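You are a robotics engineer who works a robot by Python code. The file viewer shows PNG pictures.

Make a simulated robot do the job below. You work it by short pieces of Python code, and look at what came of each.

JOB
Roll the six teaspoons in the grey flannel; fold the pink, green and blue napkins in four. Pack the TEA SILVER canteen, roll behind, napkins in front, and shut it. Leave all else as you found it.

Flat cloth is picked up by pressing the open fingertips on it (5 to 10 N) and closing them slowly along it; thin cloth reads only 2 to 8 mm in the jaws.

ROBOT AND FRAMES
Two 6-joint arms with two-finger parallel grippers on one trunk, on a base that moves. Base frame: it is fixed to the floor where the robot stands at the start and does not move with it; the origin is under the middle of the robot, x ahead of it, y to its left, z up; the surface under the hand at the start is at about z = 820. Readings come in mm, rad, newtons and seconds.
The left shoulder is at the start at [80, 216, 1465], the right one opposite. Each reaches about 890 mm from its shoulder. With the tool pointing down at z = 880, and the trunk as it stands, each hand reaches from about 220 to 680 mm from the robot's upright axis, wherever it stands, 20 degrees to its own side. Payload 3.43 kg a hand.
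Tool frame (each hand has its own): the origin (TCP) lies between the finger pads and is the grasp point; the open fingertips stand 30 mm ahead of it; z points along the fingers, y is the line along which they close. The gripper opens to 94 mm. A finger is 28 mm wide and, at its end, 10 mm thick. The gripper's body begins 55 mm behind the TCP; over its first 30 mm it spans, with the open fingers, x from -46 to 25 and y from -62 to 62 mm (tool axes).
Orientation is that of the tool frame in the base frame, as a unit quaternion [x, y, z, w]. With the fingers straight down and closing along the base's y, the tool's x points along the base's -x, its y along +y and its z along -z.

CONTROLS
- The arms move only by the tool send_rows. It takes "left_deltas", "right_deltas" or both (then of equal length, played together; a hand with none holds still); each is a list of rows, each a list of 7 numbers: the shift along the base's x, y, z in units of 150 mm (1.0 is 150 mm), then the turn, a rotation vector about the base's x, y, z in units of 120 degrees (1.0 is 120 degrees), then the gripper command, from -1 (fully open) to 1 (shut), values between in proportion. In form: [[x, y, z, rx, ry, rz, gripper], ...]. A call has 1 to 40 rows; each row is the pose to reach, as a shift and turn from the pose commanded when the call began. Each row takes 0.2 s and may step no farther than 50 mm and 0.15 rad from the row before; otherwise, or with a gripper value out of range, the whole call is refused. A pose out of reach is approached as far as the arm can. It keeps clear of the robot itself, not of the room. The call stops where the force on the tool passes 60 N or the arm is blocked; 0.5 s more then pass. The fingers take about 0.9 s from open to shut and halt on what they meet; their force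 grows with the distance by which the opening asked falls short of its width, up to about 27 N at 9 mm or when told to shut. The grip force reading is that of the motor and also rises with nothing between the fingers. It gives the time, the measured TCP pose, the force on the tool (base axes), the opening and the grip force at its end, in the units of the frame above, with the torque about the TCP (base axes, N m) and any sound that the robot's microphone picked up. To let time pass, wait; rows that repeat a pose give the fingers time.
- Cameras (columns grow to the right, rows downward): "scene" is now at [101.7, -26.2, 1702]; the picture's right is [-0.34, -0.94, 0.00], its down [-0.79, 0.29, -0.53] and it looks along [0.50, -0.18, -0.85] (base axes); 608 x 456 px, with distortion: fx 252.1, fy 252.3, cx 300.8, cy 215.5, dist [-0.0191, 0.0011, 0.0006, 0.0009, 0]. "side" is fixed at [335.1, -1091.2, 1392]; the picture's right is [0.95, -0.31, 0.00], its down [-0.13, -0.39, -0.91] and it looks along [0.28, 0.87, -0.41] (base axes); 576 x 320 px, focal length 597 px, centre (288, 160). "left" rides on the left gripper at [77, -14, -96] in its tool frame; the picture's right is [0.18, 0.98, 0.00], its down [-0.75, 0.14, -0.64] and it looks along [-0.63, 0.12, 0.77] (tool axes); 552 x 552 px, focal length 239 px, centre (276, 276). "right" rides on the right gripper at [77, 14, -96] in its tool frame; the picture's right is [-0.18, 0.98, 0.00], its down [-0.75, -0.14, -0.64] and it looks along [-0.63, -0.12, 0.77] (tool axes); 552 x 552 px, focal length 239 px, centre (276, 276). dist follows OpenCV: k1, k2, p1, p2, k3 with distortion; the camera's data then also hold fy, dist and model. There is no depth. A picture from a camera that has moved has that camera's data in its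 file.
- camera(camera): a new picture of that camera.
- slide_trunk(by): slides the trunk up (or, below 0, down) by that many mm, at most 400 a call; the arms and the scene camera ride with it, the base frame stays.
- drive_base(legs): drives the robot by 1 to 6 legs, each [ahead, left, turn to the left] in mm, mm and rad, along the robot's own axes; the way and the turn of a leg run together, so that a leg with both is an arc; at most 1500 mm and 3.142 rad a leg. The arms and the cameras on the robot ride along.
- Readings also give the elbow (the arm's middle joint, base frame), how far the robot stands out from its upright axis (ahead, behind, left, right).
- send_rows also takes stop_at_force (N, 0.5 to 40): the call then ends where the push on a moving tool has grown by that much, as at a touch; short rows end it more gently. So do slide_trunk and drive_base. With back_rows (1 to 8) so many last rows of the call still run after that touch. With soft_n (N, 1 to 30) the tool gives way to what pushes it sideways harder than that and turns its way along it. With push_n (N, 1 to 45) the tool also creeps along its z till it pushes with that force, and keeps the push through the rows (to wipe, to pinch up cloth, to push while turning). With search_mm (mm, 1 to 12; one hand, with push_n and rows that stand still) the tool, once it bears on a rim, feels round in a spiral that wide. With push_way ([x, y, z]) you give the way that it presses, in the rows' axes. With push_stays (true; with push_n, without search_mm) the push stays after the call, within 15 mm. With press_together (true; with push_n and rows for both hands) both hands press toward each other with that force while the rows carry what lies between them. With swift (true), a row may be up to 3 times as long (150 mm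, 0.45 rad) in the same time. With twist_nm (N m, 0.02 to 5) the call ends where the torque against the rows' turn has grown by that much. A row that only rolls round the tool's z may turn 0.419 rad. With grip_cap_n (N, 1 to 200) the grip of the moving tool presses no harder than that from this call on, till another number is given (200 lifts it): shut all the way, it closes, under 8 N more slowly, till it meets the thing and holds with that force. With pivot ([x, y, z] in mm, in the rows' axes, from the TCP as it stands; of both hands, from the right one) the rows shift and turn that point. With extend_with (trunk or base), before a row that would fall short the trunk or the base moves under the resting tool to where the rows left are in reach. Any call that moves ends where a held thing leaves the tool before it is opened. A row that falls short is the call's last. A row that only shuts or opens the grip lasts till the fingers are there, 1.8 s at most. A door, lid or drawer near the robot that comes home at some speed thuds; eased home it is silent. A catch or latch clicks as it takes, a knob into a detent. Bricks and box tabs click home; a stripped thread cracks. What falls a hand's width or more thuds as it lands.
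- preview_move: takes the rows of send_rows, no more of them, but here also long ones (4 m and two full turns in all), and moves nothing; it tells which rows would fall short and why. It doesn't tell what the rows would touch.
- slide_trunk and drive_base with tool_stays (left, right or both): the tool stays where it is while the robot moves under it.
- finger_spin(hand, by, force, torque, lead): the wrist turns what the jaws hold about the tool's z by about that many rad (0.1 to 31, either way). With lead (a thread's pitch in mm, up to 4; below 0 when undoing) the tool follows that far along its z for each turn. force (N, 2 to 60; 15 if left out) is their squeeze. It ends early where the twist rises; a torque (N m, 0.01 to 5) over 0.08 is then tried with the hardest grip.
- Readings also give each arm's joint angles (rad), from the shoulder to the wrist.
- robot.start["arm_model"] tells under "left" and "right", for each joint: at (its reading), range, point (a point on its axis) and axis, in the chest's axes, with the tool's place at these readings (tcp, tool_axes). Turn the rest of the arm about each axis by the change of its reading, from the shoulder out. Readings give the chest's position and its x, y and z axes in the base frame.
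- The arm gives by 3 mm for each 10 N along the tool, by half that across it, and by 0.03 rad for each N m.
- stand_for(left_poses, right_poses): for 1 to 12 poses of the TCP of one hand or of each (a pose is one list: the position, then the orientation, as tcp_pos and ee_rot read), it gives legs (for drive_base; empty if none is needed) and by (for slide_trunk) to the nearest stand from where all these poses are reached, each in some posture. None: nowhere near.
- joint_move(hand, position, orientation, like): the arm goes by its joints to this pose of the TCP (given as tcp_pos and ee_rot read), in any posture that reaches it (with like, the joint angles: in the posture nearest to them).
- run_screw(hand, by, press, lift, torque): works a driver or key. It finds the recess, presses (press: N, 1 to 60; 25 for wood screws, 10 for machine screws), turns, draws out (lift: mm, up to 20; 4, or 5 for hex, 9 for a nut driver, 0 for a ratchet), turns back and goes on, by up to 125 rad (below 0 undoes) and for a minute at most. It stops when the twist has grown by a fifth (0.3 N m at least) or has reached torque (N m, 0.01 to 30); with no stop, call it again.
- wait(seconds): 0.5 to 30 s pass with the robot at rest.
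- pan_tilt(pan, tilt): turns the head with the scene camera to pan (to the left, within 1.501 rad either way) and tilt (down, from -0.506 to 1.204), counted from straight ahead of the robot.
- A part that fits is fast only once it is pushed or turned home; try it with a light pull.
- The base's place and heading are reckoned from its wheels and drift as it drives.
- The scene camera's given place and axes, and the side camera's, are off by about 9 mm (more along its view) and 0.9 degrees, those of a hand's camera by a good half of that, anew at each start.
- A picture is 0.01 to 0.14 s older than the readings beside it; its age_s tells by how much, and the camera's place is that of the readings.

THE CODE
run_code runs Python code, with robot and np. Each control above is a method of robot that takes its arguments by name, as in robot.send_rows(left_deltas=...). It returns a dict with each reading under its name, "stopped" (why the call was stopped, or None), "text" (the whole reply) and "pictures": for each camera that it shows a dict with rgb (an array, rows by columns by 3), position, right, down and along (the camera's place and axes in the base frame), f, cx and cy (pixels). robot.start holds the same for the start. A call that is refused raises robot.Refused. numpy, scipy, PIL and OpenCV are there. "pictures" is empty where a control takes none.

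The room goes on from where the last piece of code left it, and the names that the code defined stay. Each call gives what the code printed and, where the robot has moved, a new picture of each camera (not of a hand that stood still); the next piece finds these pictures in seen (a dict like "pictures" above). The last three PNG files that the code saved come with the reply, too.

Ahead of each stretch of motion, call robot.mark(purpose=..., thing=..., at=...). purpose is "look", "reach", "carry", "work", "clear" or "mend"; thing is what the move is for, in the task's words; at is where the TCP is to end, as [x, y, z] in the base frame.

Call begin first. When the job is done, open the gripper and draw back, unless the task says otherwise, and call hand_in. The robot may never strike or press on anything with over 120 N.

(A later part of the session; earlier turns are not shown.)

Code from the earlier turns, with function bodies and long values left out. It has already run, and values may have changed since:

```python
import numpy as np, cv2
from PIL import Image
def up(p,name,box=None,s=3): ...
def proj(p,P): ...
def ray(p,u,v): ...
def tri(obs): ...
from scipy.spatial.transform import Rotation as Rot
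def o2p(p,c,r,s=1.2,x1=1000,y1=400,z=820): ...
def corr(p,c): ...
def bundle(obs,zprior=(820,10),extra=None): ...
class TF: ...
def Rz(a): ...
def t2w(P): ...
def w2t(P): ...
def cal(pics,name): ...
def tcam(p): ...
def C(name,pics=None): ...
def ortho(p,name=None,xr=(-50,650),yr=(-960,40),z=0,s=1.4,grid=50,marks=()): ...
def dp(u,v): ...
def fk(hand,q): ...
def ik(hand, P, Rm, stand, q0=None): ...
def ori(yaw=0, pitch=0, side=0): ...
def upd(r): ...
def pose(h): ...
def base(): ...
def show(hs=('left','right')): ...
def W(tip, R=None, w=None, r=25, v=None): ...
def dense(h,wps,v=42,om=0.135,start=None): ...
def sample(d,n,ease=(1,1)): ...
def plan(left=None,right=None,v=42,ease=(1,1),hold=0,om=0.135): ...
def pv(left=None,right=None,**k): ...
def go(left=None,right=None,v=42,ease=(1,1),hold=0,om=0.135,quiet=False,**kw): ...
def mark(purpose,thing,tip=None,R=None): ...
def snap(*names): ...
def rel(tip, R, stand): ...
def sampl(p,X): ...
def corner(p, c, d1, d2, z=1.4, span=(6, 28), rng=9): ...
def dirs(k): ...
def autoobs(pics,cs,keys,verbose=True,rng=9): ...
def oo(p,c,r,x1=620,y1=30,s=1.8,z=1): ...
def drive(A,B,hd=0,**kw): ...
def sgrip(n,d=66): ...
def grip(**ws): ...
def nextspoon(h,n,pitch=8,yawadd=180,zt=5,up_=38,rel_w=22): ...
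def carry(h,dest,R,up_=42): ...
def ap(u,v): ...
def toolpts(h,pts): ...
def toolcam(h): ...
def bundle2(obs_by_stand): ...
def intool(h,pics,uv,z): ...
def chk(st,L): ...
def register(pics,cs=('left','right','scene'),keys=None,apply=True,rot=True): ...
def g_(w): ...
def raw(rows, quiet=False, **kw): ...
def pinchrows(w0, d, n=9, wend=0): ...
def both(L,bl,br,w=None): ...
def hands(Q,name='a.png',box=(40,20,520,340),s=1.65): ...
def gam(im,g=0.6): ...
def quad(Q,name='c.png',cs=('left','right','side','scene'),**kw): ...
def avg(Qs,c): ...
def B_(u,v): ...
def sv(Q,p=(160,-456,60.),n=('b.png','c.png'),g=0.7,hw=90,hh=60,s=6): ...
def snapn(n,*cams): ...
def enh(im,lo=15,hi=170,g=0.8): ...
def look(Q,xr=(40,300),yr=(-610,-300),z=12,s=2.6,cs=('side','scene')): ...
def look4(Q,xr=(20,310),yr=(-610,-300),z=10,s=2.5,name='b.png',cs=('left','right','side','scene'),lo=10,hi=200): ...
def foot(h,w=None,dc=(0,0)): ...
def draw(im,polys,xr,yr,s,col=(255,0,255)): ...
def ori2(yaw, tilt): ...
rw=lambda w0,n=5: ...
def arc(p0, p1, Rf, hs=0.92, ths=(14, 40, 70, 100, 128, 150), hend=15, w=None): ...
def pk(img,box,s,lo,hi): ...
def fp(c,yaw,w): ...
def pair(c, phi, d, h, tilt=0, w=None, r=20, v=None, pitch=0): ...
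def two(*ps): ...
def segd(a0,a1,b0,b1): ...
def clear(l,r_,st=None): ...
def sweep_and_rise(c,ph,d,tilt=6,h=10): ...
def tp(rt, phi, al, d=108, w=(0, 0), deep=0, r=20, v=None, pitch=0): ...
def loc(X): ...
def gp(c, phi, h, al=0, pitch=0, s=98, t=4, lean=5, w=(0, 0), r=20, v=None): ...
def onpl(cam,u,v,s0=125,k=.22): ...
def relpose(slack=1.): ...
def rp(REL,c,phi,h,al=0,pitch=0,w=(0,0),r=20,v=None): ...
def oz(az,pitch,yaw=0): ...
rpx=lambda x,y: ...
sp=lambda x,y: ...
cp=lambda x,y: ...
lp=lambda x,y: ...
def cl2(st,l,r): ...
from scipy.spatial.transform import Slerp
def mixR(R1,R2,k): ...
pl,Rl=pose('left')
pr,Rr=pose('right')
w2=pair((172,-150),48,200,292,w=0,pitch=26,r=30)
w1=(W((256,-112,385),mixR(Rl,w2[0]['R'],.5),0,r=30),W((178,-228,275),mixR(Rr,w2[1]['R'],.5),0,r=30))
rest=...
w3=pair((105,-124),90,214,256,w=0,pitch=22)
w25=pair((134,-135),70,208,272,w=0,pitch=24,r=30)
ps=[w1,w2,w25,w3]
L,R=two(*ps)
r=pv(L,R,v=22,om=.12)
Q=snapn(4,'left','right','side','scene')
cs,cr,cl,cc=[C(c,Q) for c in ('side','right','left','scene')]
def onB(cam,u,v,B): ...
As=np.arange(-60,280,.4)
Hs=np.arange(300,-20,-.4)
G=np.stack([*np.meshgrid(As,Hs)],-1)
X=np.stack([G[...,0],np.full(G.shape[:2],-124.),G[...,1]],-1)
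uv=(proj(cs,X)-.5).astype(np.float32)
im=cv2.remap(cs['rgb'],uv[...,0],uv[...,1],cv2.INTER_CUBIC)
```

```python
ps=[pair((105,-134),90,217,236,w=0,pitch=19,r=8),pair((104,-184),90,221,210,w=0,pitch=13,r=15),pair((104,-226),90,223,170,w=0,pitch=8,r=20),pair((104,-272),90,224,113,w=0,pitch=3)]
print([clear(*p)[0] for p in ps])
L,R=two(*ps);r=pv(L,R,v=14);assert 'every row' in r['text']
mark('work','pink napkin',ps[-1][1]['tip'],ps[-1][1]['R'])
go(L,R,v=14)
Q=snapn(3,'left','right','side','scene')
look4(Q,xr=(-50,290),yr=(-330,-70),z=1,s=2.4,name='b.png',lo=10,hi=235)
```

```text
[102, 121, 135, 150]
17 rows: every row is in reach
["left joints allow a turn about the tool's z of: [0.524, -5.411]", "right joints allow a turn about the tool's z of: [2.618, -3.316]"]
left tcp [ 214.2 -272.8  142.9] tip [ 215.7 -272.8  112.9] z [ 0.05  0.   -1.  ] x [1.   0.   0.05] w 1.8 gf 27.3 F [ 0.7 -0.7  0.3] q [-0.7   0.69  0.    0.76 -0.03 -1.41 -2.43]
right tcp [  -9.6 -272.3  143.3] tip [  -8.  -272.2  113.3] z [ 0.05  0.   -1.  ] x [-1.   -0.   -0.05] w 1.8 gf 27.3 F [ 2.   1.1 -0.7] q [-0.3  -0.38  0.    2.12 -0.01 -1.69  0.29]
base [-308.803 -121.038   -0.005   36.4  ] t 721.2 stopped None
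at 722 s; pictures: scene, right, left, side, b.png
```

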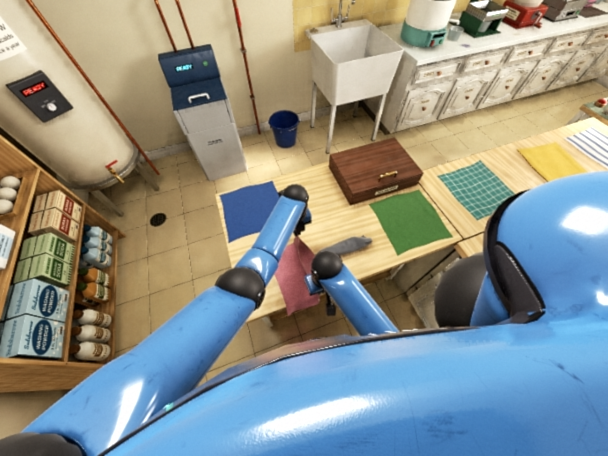

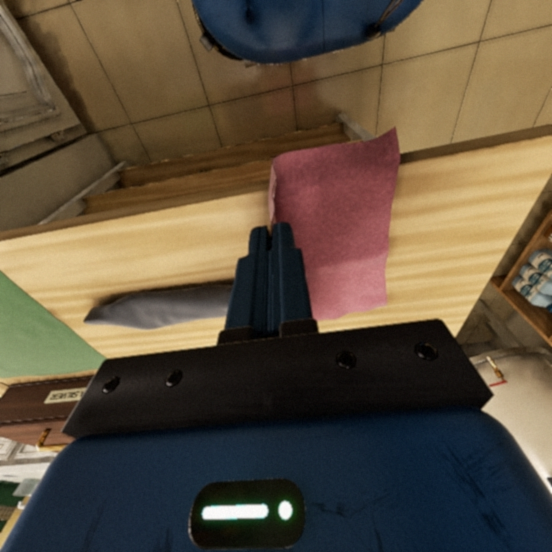

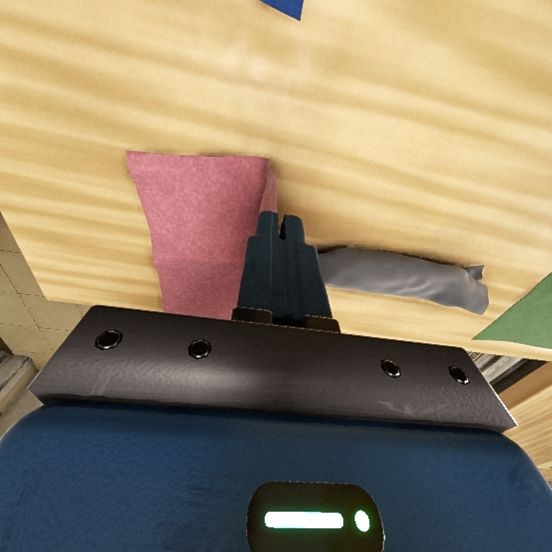

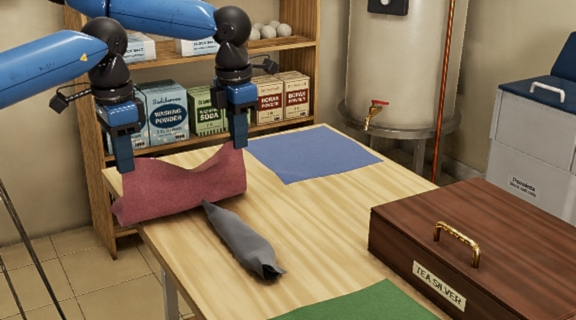

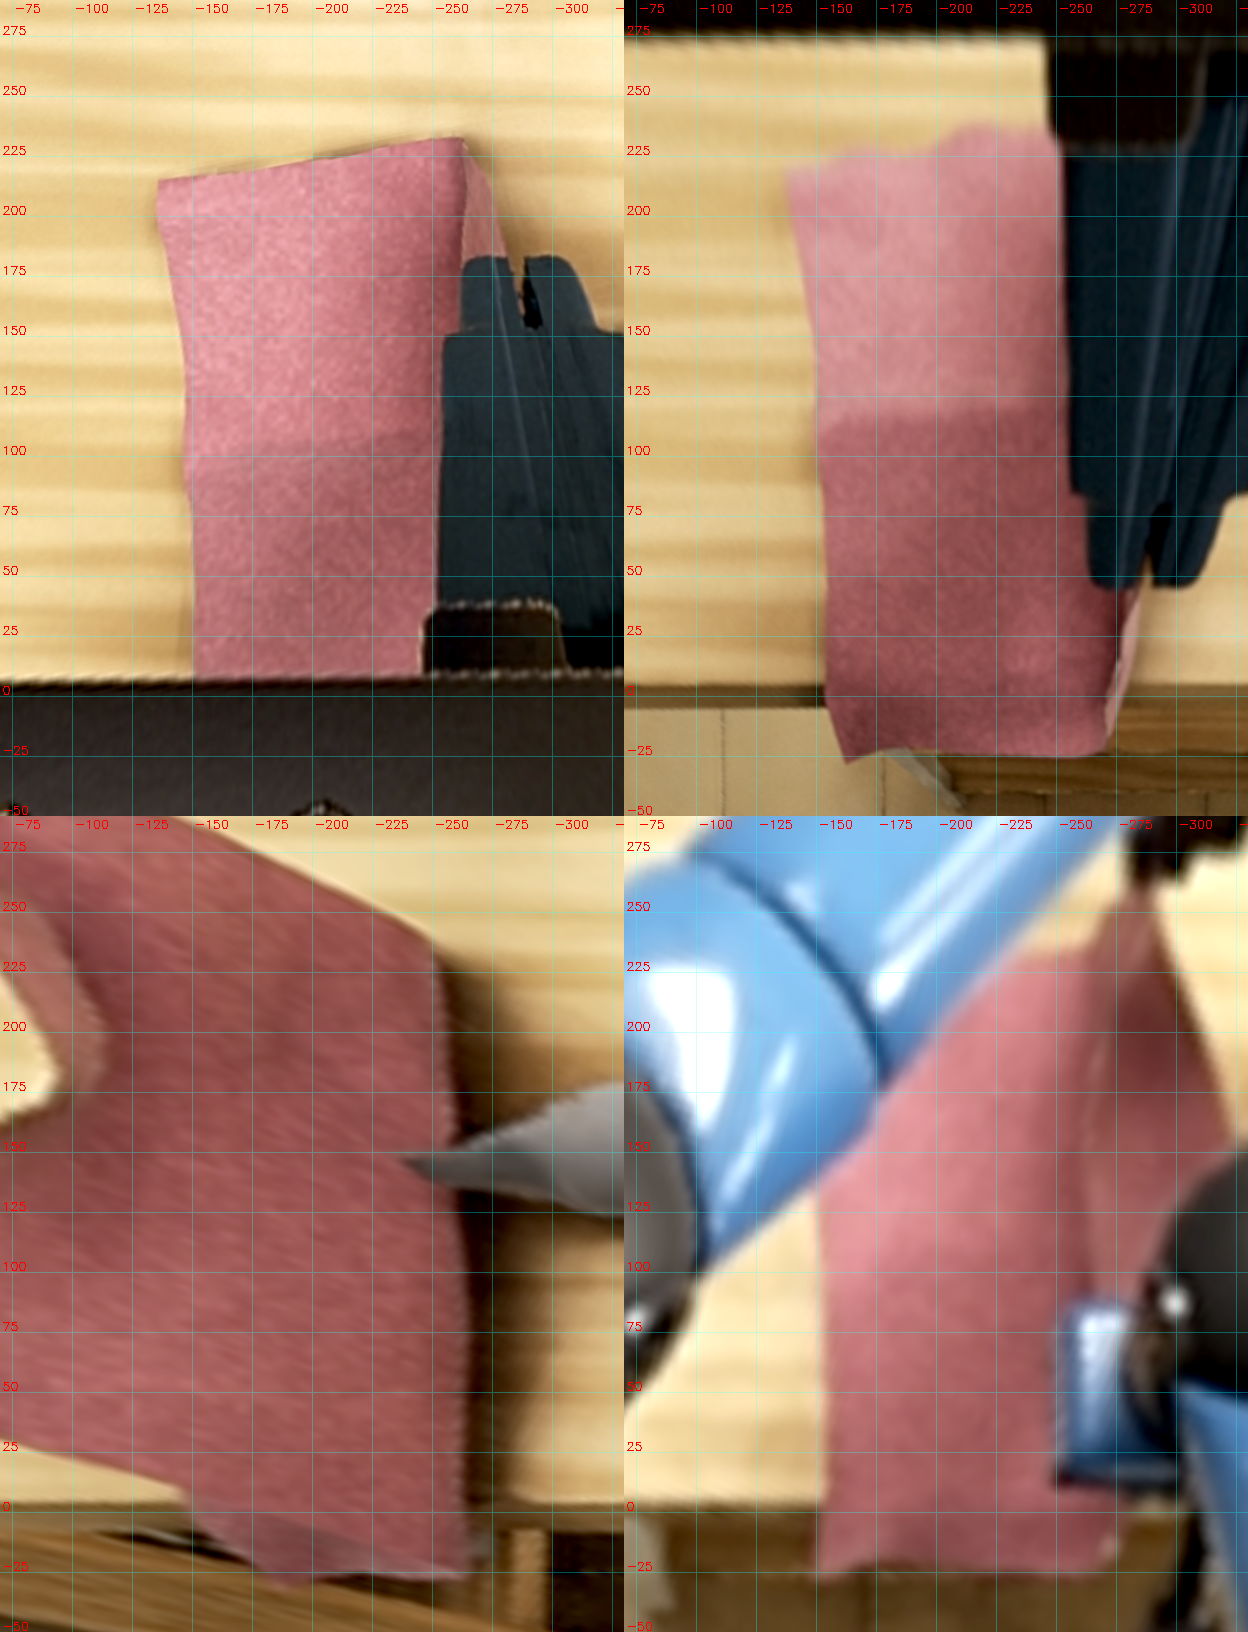

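```python
cs,cr,cl,cc=[C(c,Q) for c in ('side','right','left','scene')]
def sideplane(cs,B,Ar=(-60,280),Hr=(-30,170),s=4):
    As=np.arange(*Ar,1/s);Hs=np.arange(Hr[1],Hr[0],-1/s)
    G=np.stack([*np.meshgrid(As,Hs)],-1);X=np.stack([G[...,0],np.full(G.shape[:2],float(B)),G[...,1]],-1)
    uv=(proj(cs,X)-.5).astype(np.float32);im=cv2.remap(cs['rgb'],uv[...,0],uv[...,1],cv2.INTER_CUBIC);ov=im.copy()
    for a in range(int(np.ceil(Ar[0]/25))*25,Ar[1],25):
        x=int((a-Ar[0])*s);cv2.line(ov,(x,0),(x,im.shape[0]),(0,220,220),1);cv2.putText(im,str(a),(x+2,12),0,.4,(255,255,0),1)
    for h in range(int(np.ceil(Hr[0]/25))*25,Hr[1],25):
        y=int((Hr[1]-h)*s);cv2.line(ov,(0,y),(im.shape[1],y),(0,220,220),1);cv2.putText(im,str(h),(2,y-2),0,.4,(255,255,0),1)
    return cv2.addWeighted(im,.7,ov,.3,0)
Image.fromarray(gam(sideplane(cs,-272),.8)).save('a.png')
print(tri([(cr,396,126),(cc,289,316)]))
Image.fromarray(np.hstack([gam(pk(Q['left']['rgb'],(230,140,320,260),7,10,200),.8),gam(pk(Q['right']['rgb'],(235,140,325,260),7,5,170),.7)])).save('b.png')
```

```text
(array([ -23.802, -153.058,  -20.171]), [array([ 0.2, -1. ]), array([-0. , -0.2])])
at 722 s; pictures: a.png, b.png
```

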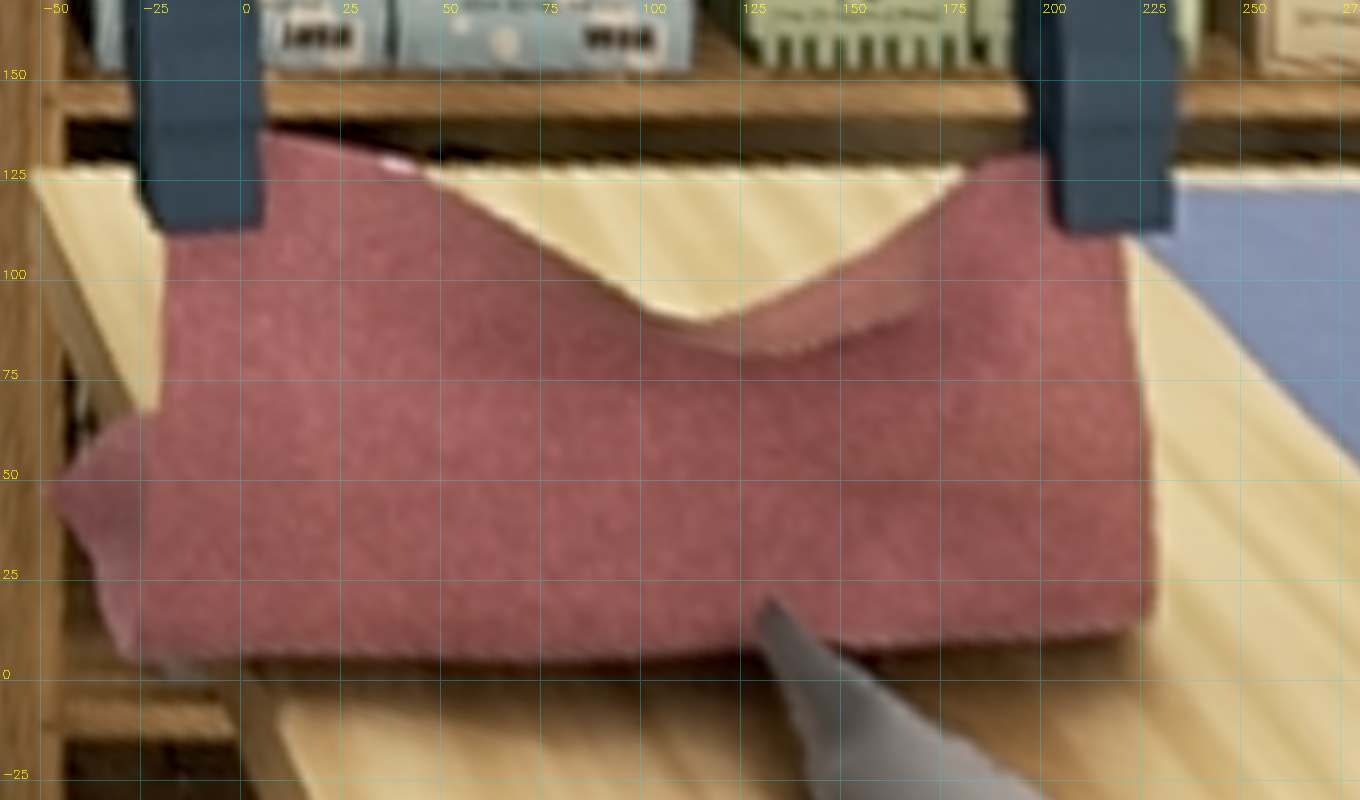

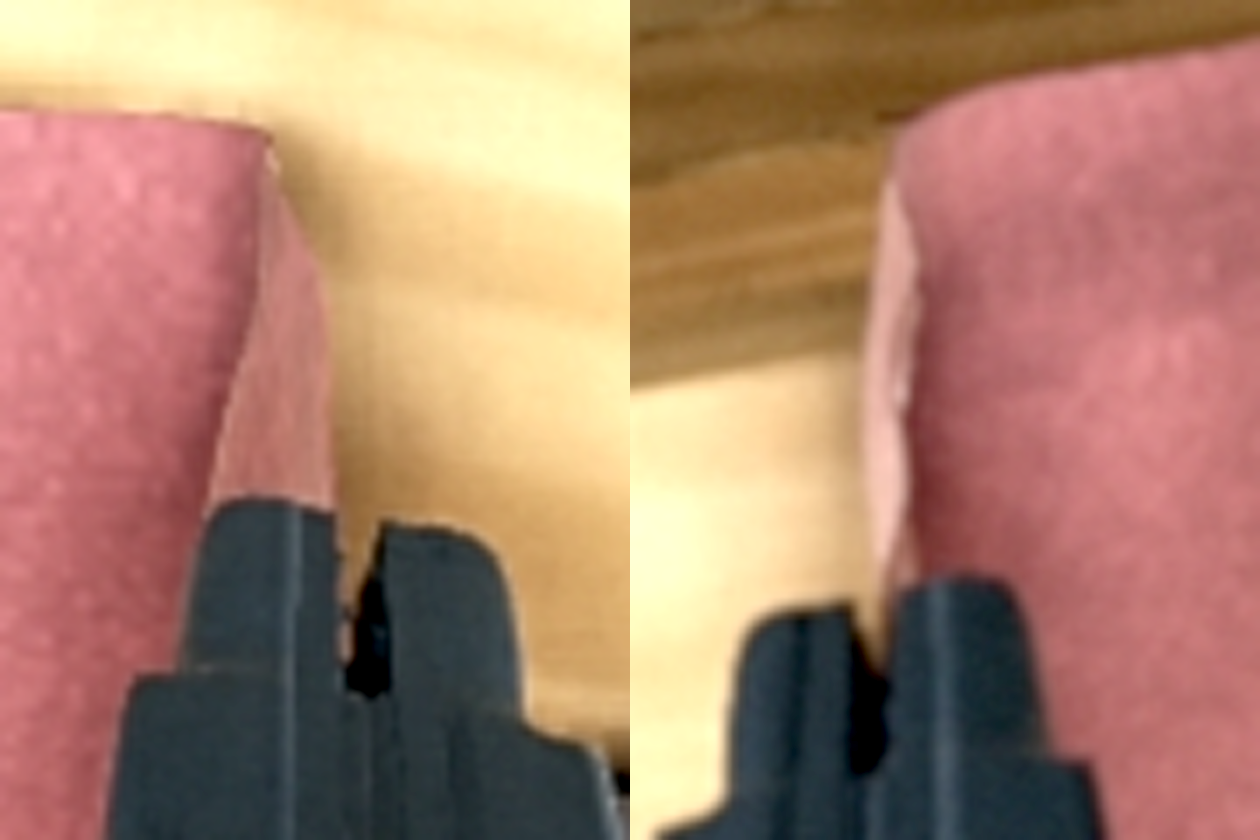

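```python
def lr(lt,rt,tilt,w=0,r=20,v=None):
    p=pair((0,0),90,200,0,tilt=tilt)
    return W(lt,p[0]['R'],w,r=r,v=v),W(rt,p[1]['R'],w,r=r,v=v)
ps=[lr((223,-262,110),(-18,-264,110),2,r=6,v=8),lr((222,-210,72),(-19,-218,72),9),lr((222,-163,14),(-19,-181,14),17)]
print([clear(*p) for p in ps])
L,R=two(*ps);r=pv(L,R,v=12);assert 'every row' in r['text']
mark('work','pink napkin',ps[-1][1]['tip'],ps[-1][1]['R'])
go(L,R,v=12)
Q=snapn(3,'left','right','side','scene')
look4(Q,xr=(-50,290),yr=(-330,-70),z=3,s=2.4,name='b.png',lo=10,hi=235)
hands(Q,'a.png',box=(60,100,500,340),s=2)
```

```text
[(156, (0, array([ 0.74, -1.41, -2.49])), (0, array([ 2.1 , -1.75,  0.36]))), (140, (0, array([ 0.9 , -1.35, -2.63])), (0, array([ 1.89, -1.73,  0.62]))), (143, (0, array([ 0.77, -1.15, -2.86])), (0, array([ 1.55, -1.66,  0.82])))]
16 rows: every row is in reach
["left joints allow a turn about the tool's z of: [0.0, -5.76]", "right joints allow a turn about the tool's z of: [2.094, -3.84]"]
left tcp [ 222.1 -153.9   43.4] tip [ 222.2 -162.7   14.7] z [ 0.   -0.29 -0.96] x [ 1.   -0.    0.01] w 1.8 gf 26.5 F [-1.9 -0.8  0.3] q [-0.39  0.48  0.    0.76  0.3  -1.14 -2.86]
right tcp [ -18.5 -172.5   43.2] tip [ -18.5 -181.1   14.5] z [ 0.   -0.29 -0.96] x [-1.   -0.01 -0.  ] w 1.8 gf 27.0 F [0.9 0.2 0. ] q [-0.81 -0.1   0.    1.54 -0.2  -1.66  0.81]
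base [-308.803 -121.038   -0.005   36.4  ] t 725.2 stopped None
at 726 s; pictures: scene, right, left, side, b.png, a.png
```

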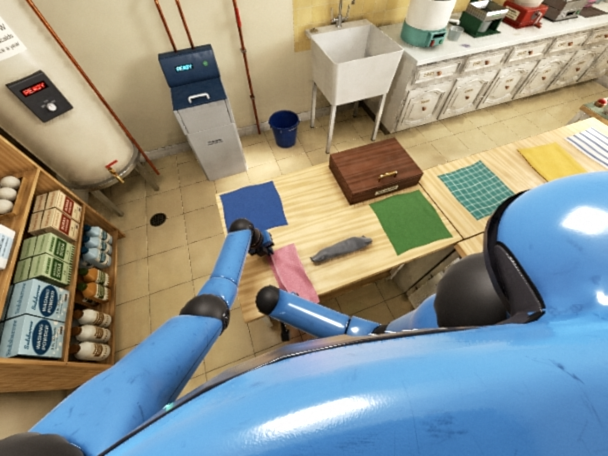

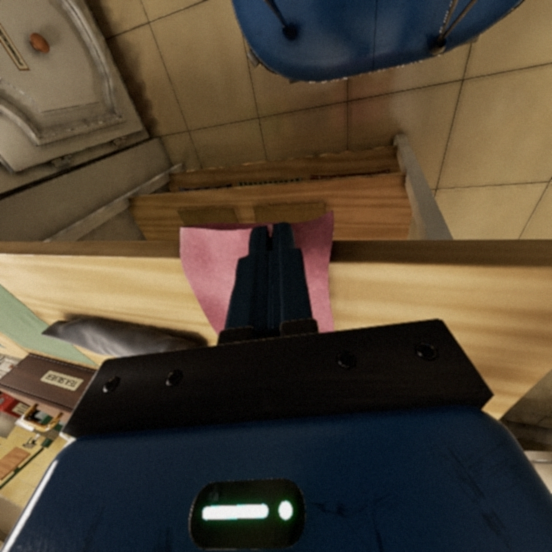

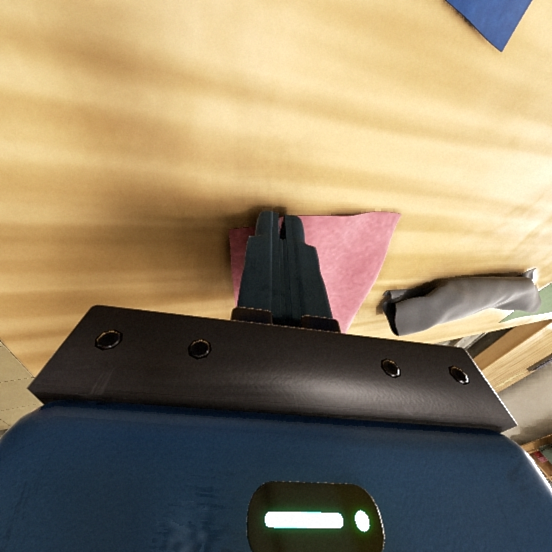

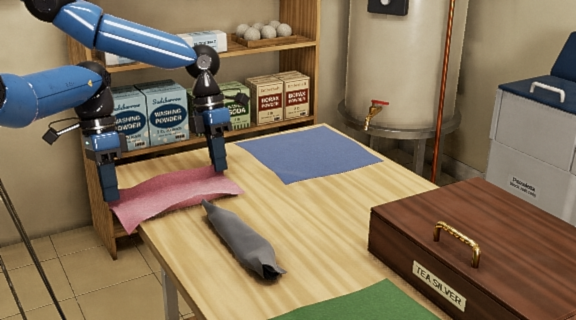

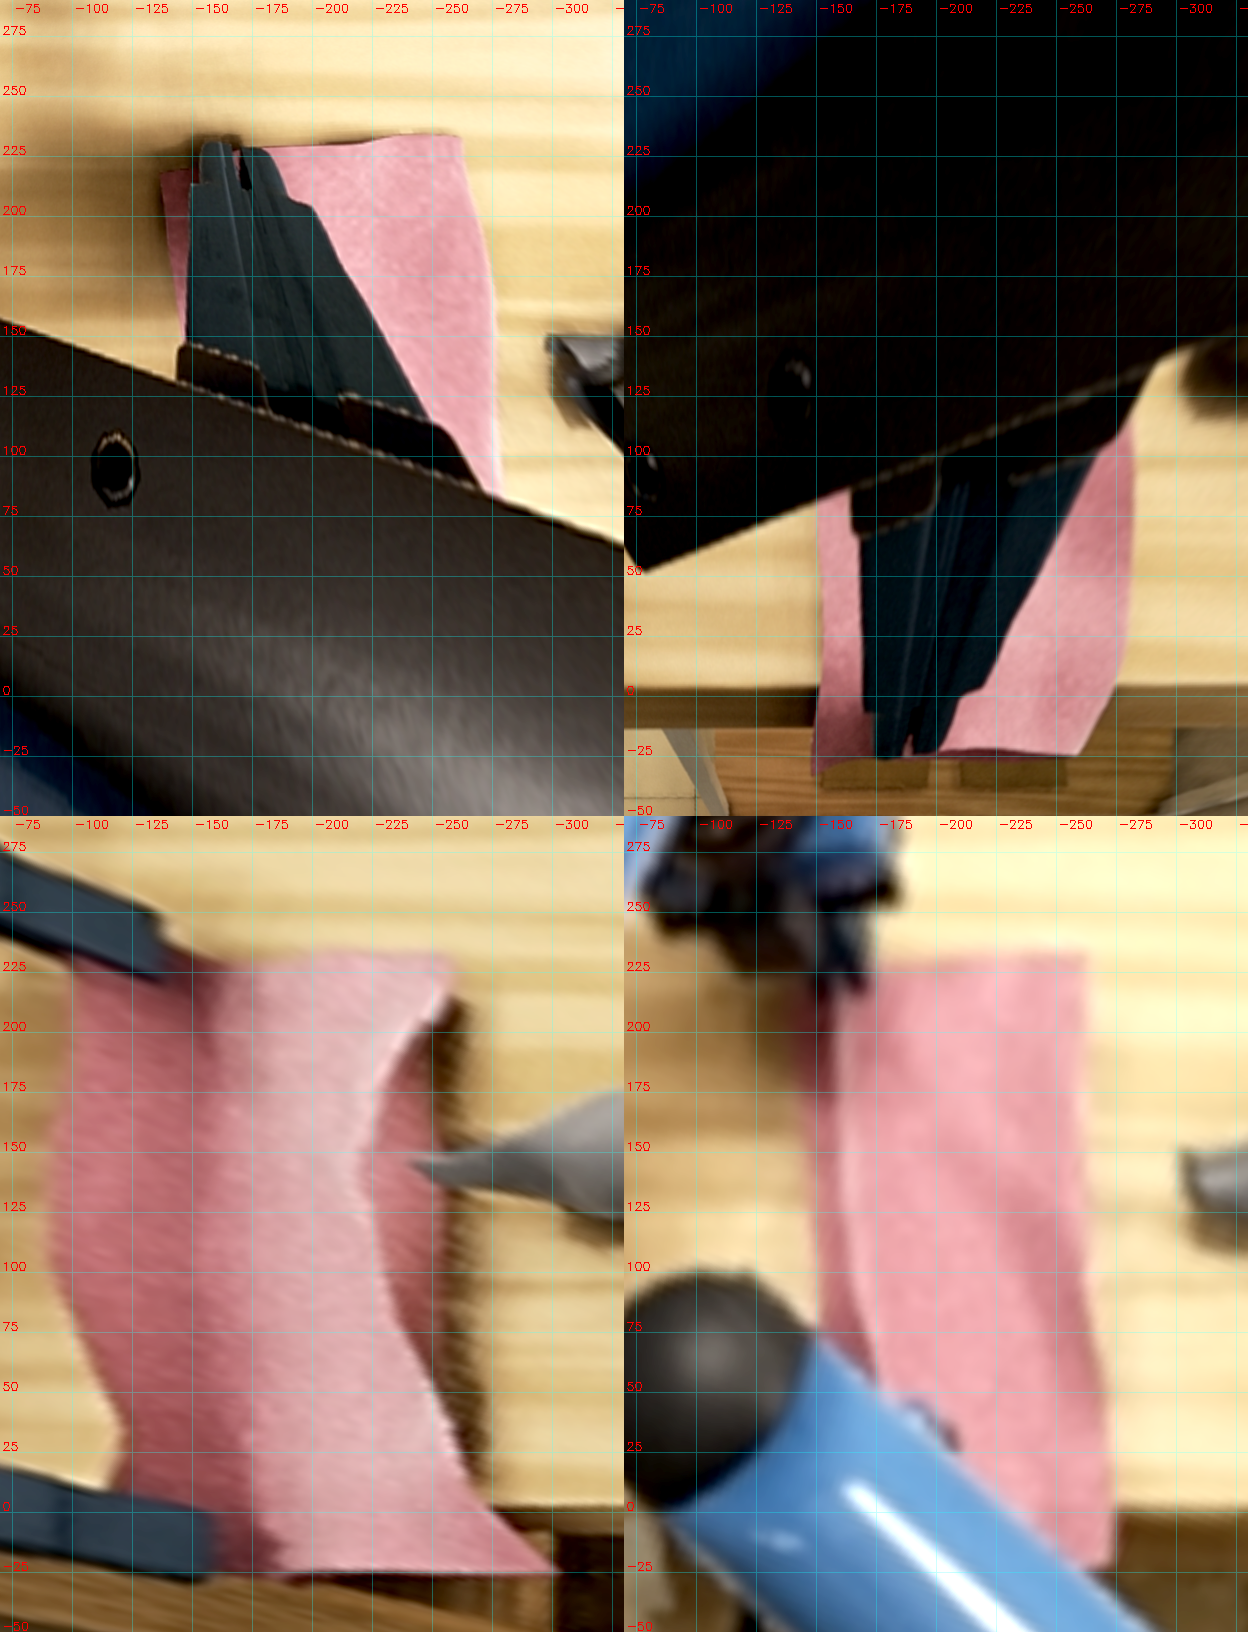

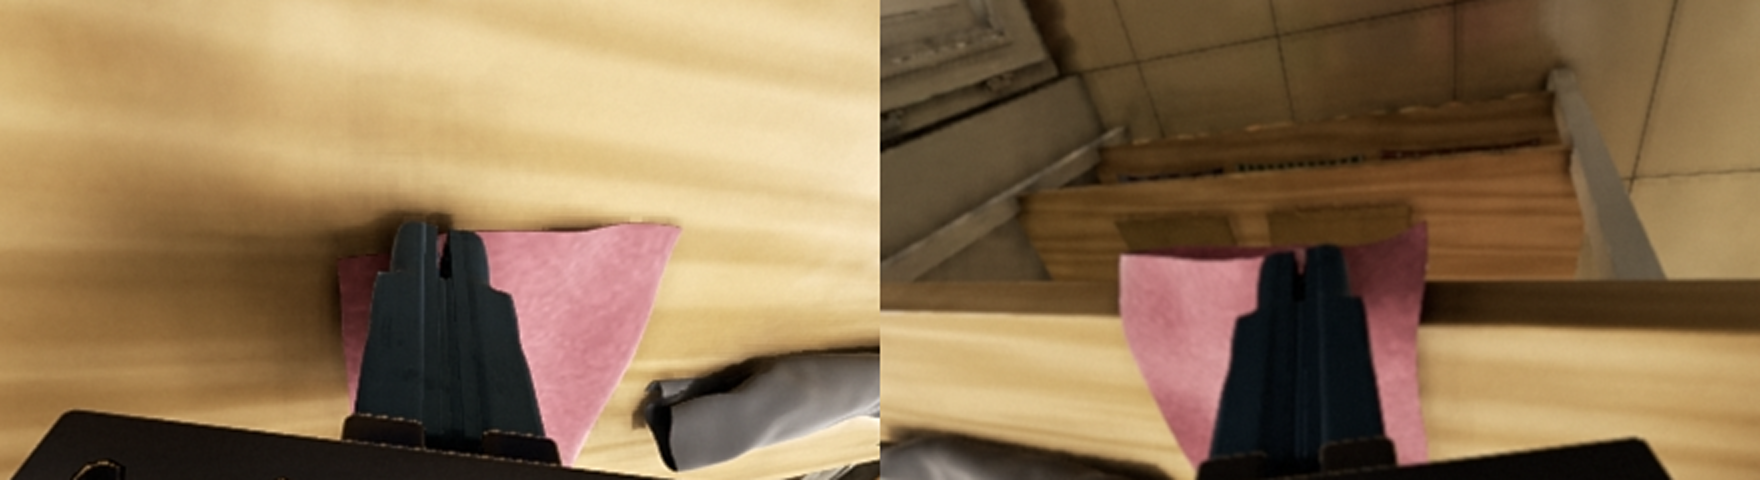

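```python
mark('clear','pink napkin',(60,-250,110),ori(90,30))
grip(left=20,right=20)
ps=[lr((222,-150,15),(-19,-168,14),17,w=24,r=0,v=6),lr((222,-122,17),(-19,-140,16),12,w=26,r=8,v=14),lr((215,-115,65),(-10,-140,60),0,w=30,r=20),
    pair((85,-175),45,170,95,w=44,pitch=15,r=30),pair((62,-210),0,108,100,w=50,pitch=32)]
print([clear(*p)[0] for p in ps])
L,R=two(*ps);r=pv(L,R,v=34);assert 'every row' in r['text']
go(L,R,v=34)
Q=snapn(3,'left','right','side','scene')
look4(Q,xr=(-50,290),yr=(-330,-70),z=3,s=2.4,name='b.png',lo=10,hi=235)
up(Q['side'],'a.png',(90,140,260,250),8)
```

```text
['left_mean force: [-1.17, -1.23, 0.01]', 'right_mean force: [0.52, 0.49, 0.49]']
left tcp [ 222.2 -153.8   42.9] tip [ 222.3 -162.6   14.2] z [ 0.   -0.29 -0.96] x [ 1.   -0.    0.01] w 19.8 gf 0.0 F [-0.9 -0.6 -0.2] q [-0.39  0.48  0.    0.75  0.3  -1.13 -2.87]
right tcp [ -19.  -171.9   42.8] tip [ -19.1 -180.8   14.1] z [-0.   -0.29 -0.96] x [-1.  0.  0.] w 19.8 gf 0.1 F [0.5 0.1 0.6] q [-0.82 -0.1   0.    1.54 -0.2  -1.66  0.82]
base [-308.803 -121.038   -0.005   36.4  ] t 726.3 stopped None
[138, 130, 126, 165, 108]
20 rows: every row is in reach
["left joints allow a turn about the tool's z of: [2.443, -2.618]", "right joints allow a turn about the tool's z of: [2.618, -1.92]"]
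left tcp [  46.5 -156.2  125.3] tip [  62.4 -156.1   99.8] z [ 0.53  0.   -0.85] x [-0.  1. -0.] w 50.7 gf 0.0 F [0.5 0.1 0.4] q [-0.98 -0.15  0.    1.78 -0.47 -1.32 -0.54]
right tcp [  46.7 -264.3  125.3] tip [  62.6 -264.3   99.8] z [ 0.53 -0.   -0.85] x [-0. -1.  0.] w 48.4 gf 0.1 F [ 0.  -0.9  0.1] q [-0.41 -0.47  0.    2.02 -0.25 -1.05 -1.1 ]
base [-308.803 -121.038   -0.005   36.4  ] t 731.1 stopped None
at 731 s; pictures: scene, right, left, side, b.png, a.png
```

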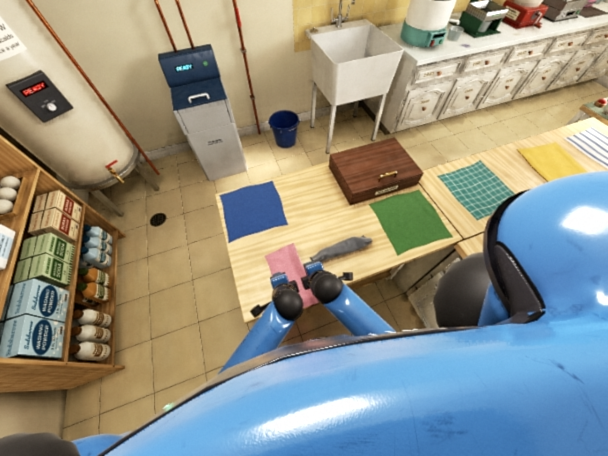

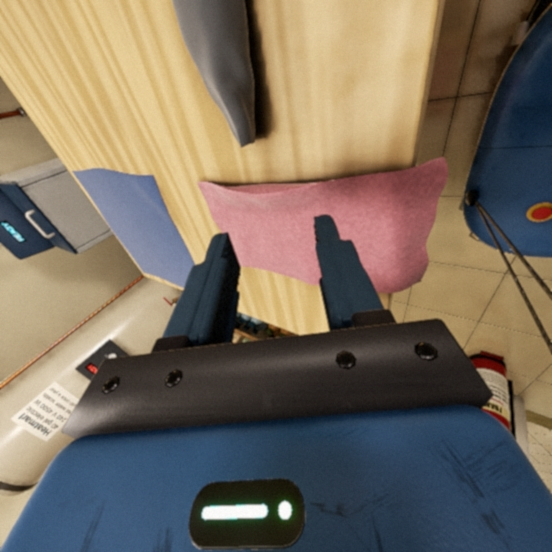

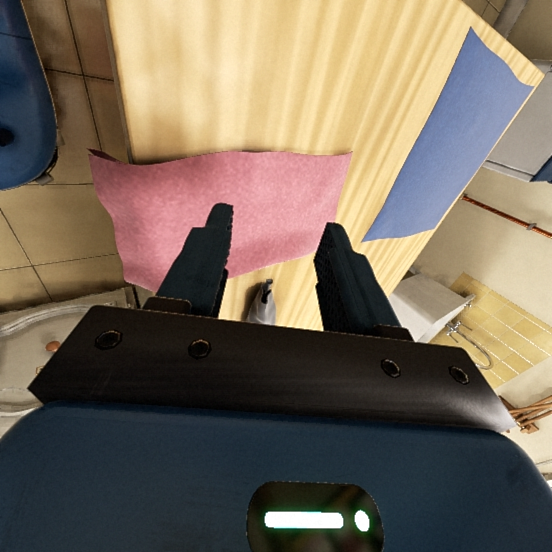

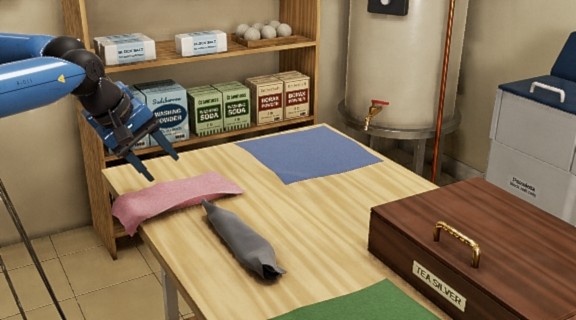

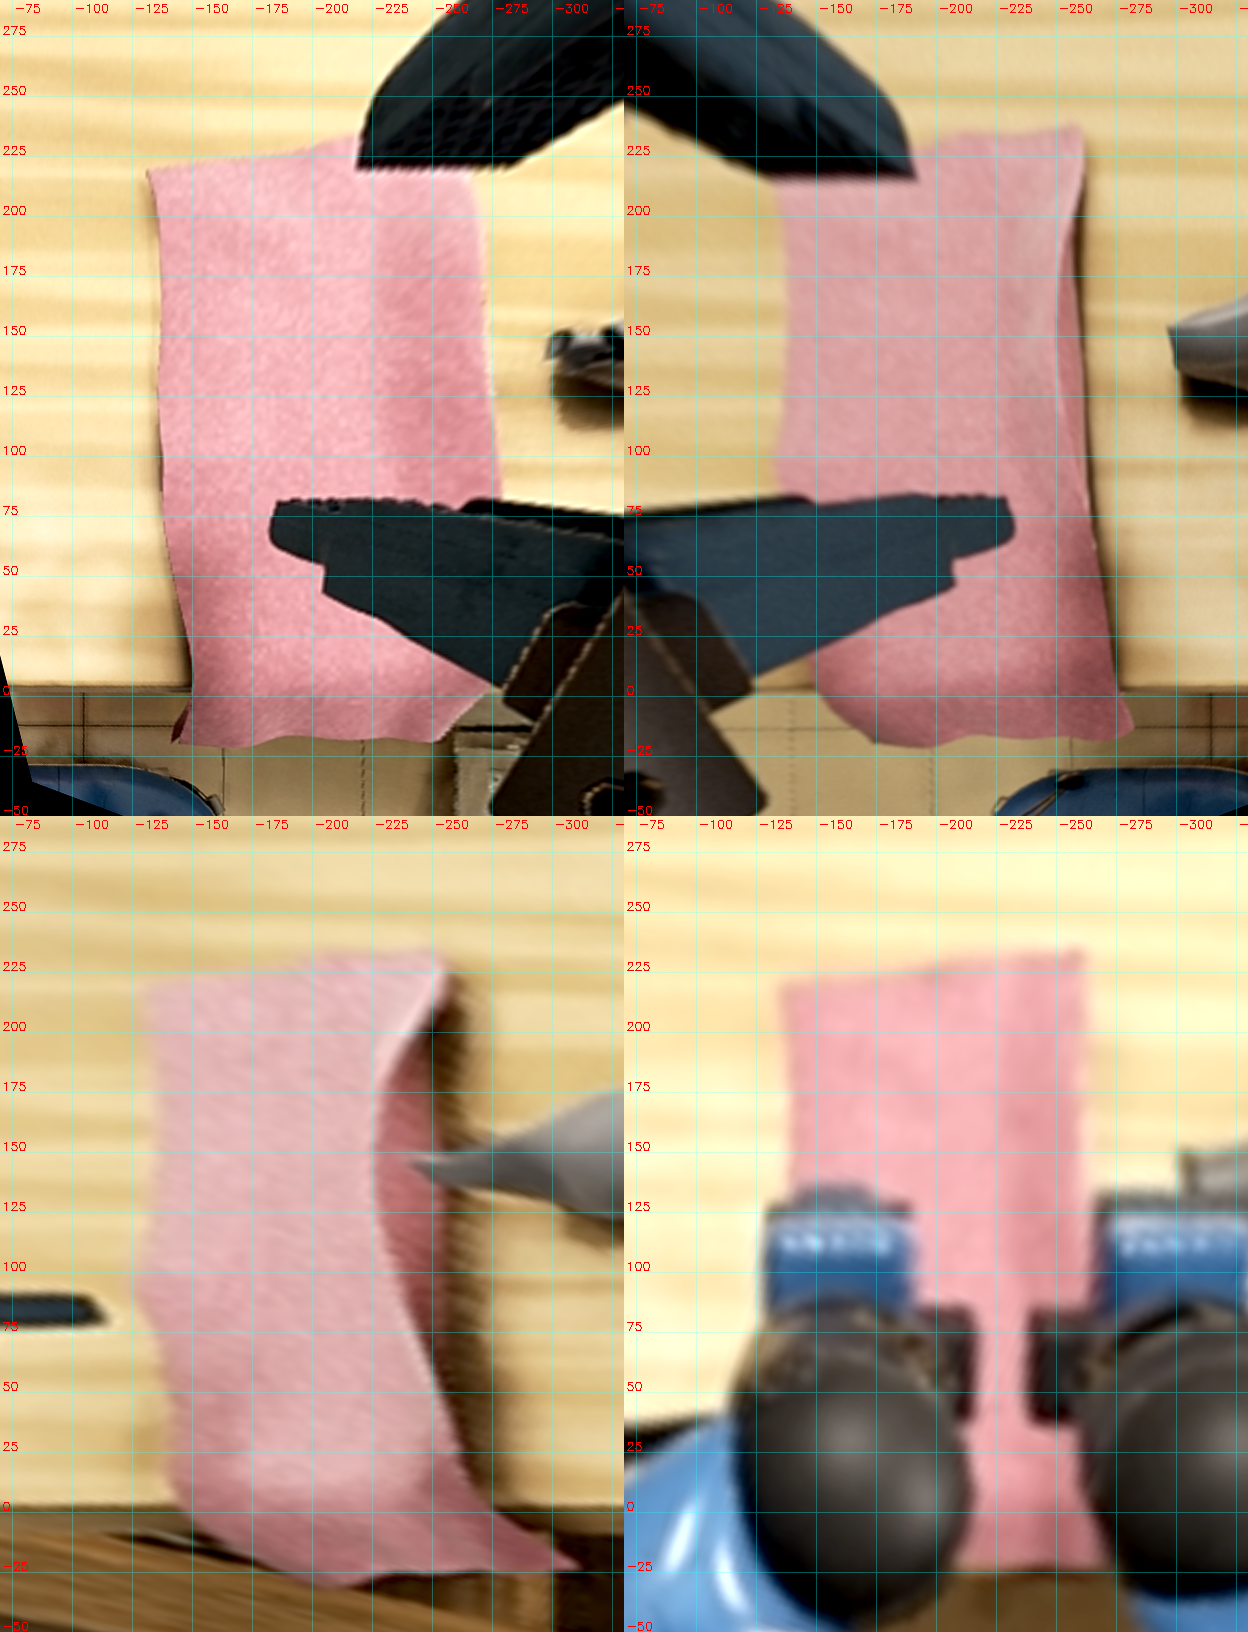

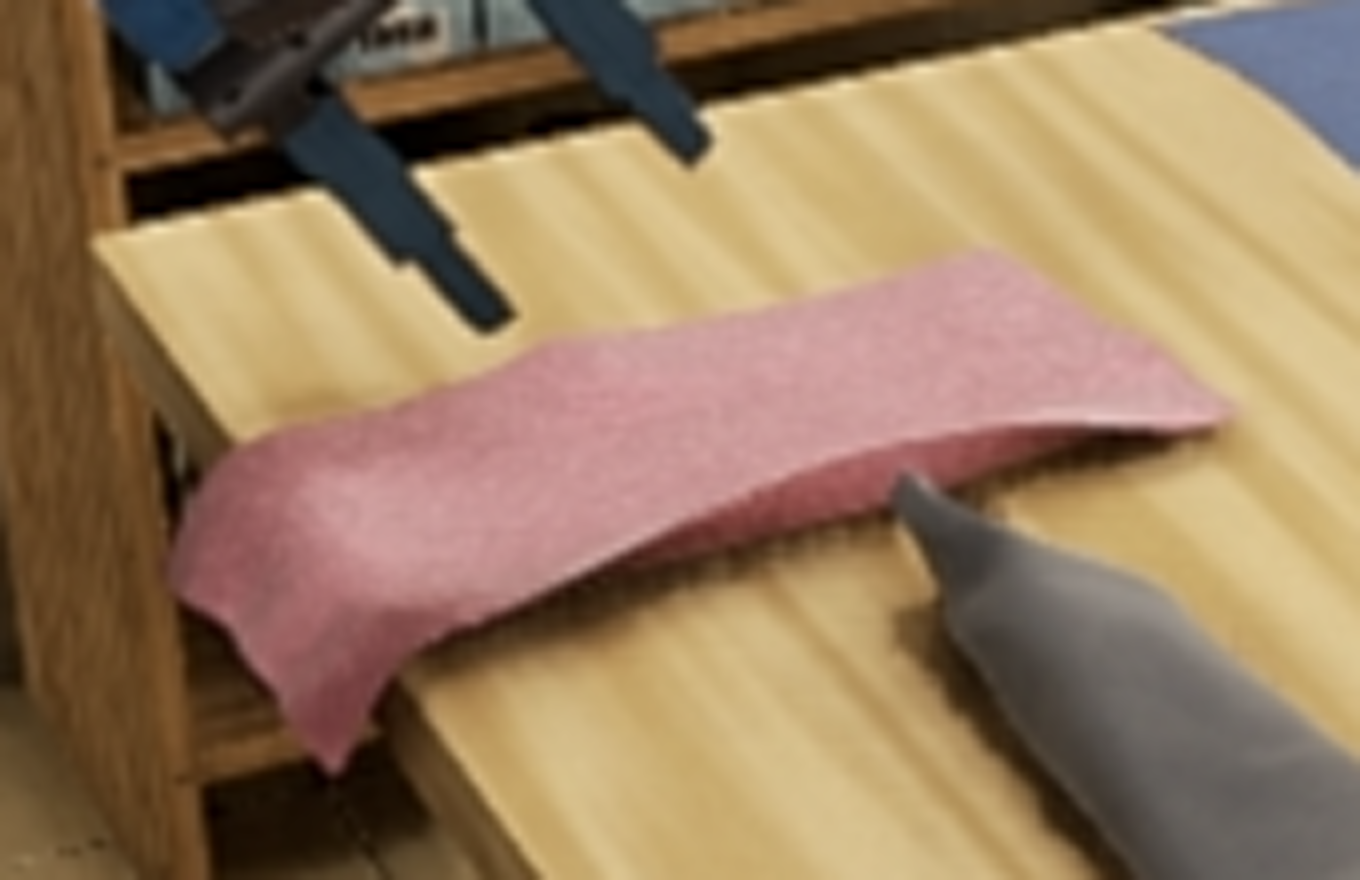

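```python
cs,cr,cl,cc=[C(c,Q) for c in ('side','right','left','scene')]
print('fold corner',tri([(cs,90+335/8,140+775/8),(cr,445,158),(cl,125,281)]))
print('free corner',tri([(cl,89,150),(cr,423,279)]))
for st in ([-455,-150,0,-60],[-455,-190,0,-60],[-455,-190,0,-100]):
    print(st)
    for A,h,p in ((-50,-9,95),(0,-9,95),(-20,240,55),(130,140,40),(0,20,80)):
        print('  ',A,h,p,cl2(st,*pair((A,-210),0,104,h,pitch=p)))
Image.fromarray(np.hstack([gam(pk(Q['left']['rgb'],(75,135,175,300),6,10,220),.8),gam(pk(Q['right']['rgb'],(370,140,470,305),6,5,200),.8)])).save('a.png')
```

```text
fold corner (array([ -15.947, -273.548,  -20.911]), [array([-1.1,  0.7]), array([2.2, 1.2]), array([4.5, 0.1])])
free corner (array([ -20.739, -151.05 ,  -28.04 ]), [array([-1.8, -0.1]), array([-1.1, -0.2])])
[-455, -150, 0, -60]
   -50 -9 95 104 L0[ 0.76 -1.37  0.84] R0[ 1.03 -1.16  0.96]
   0 -9 95 104 L0[ 0.65 -1.26  0.92] R0[ 0.96 -1.04  1.06]
   -20 240 55 104 L0[ 2.3  -1.51 -0.85] R0[ 2.51 -1.3  -1.09]
   130 140 40 104 L0[ 1.75 -1.35 -1.04] R0[ 1.91 -1.31 -1.3 ]
   0 20 80 104 L0[ 1.3  -0.98  0.37] R0[ 1.48 -0.65  0.52]
[-455, -190, 0, -60]
   -50 -9 95 104 L0[ 0.88 -1.31  0.85] R0[ 0.97 -1.25  0.89]
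   0 -9 95 104 L0[ 0.8  -1.19  0.92] R0[ 0.89 -1.12  0.97]
   -20 240 55 104 L0[ 2.39 -1.46 -0.91] R0[ 2.46 -1.39 -0.98]
   130 140 40 104 L0[ 1.82 -1.34 -1.12] R0[ 1.87 -1.33 -1.21]
   0 20 80 104 L0[ 1.38 -0.89  0.39] R0[ 1.44 -0.79  0.43]
[-455, -190, 0, -100]
   -50 -9 95 104 L0[ 1.17 -1.25  0.68] R0[ 1.23 -1.18  0.73]
   0 -9 95 104 L0[ 1.1  -1.1   0.74] R0[ 1.18 -1.02  0.81]
   -20 240 55 104 L0[ 2.47 -1.58 -1.01] R0[ 2.54 -1.53 -1.07]
   130 140 40 104 L0[ 1.9  -1.45 -1.16] R0[ 1.96 -1.45 -1.24]
   0 20 80 104 L0[ 1.56 -0.89  0.22] R0[ 1.62 -0.77  0.25]
at 731 s; pictures: a.png
```

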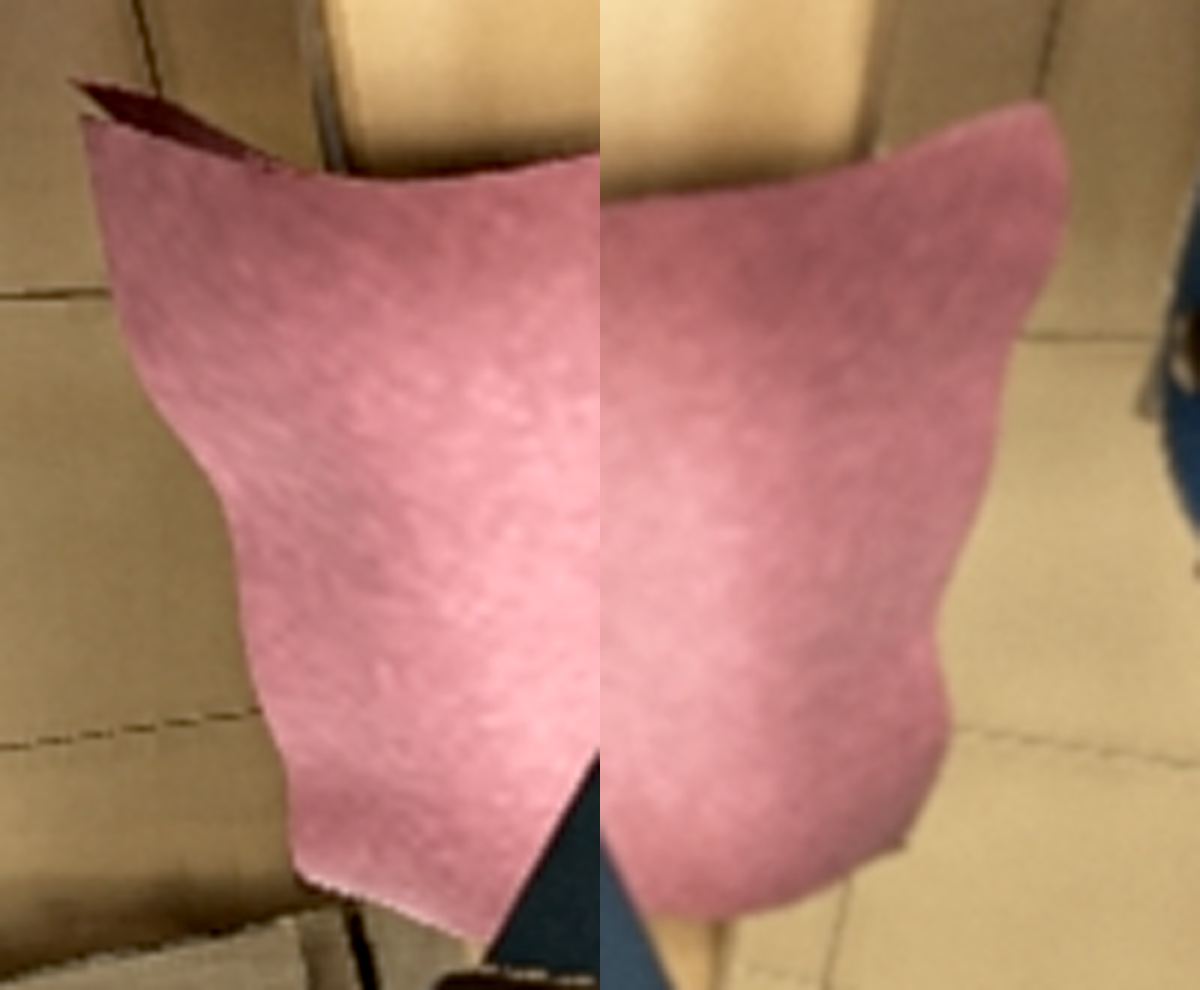

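```python
import inspect
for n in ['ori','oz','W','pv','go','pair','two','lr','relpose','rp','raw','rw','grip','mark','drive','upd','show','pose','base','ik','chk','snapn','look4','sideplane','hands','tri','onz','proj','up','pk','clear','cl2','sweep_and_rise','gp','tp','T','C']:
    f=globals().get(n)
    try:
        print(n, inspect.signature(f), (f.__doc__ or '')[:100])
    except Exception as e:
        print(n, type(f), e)
show()
```

```text
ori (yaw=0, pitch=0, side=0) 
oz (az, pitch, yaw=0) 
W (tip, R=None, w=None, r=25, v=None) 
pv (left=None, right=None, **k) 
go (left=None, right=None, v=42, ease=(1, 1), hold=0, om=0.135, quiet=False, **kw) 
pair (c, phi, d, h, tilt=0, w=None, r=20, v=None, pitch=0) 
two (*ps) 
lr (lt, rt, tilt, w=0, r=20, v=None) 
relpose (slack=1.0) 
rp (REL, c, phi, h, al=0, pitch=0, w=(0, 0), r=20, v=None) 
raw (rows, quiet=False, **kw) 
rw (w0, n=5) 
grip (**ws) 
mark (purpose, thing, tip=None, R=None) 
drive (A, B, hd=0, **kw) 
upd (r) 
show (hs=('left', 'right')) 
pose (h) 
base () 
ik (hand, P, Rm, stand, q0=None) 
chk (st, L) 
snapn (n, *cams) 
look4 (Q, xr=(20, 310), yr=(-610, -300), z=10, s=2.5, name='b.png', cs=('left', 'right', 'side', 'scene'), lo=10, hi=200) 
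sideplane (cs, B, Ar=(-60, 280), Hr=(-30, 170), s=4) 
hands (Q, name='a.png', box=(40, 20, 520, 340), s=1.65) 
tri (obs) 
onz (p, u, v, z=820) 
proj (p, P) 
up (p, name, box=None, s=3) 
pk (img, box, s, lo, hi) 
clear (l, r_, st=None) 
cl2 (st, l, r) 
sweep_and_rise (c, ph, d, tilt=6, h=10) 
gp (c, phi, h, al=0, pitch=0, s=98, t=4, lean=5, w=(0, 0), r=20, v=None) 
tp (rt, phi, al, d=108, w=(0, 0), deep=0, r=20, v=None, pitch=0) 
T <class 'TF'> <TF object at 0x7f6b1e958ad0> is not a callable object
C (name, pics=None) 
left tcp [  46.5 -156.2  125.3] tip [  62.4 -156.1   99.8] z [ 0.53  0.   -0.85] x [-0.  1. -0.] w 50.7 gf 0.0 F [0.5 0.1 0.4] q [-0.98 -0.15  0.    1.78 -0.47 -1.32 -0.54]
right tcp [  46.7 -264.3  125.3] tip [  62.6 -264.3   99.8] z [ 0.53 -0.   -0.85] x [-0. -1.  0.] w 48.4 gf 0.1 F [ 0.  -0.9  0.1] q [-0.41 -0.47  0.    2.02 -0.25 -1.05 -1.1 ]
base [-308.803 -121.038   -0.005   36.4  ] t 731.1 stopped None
at 731 s; pictures: none, as the robot has not moved
```

```python
import linecache
Q=snapn(3,'scene','side','left','right')
up(Q['scene'],'a.png',None,2)
up(Q['side'],'b.png',None,2)
hands(Q,'c.png',box=(0,0,552,552),s=1.3)
```

```text
at 731 s; pictures: a.png, b.png, c.png
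```

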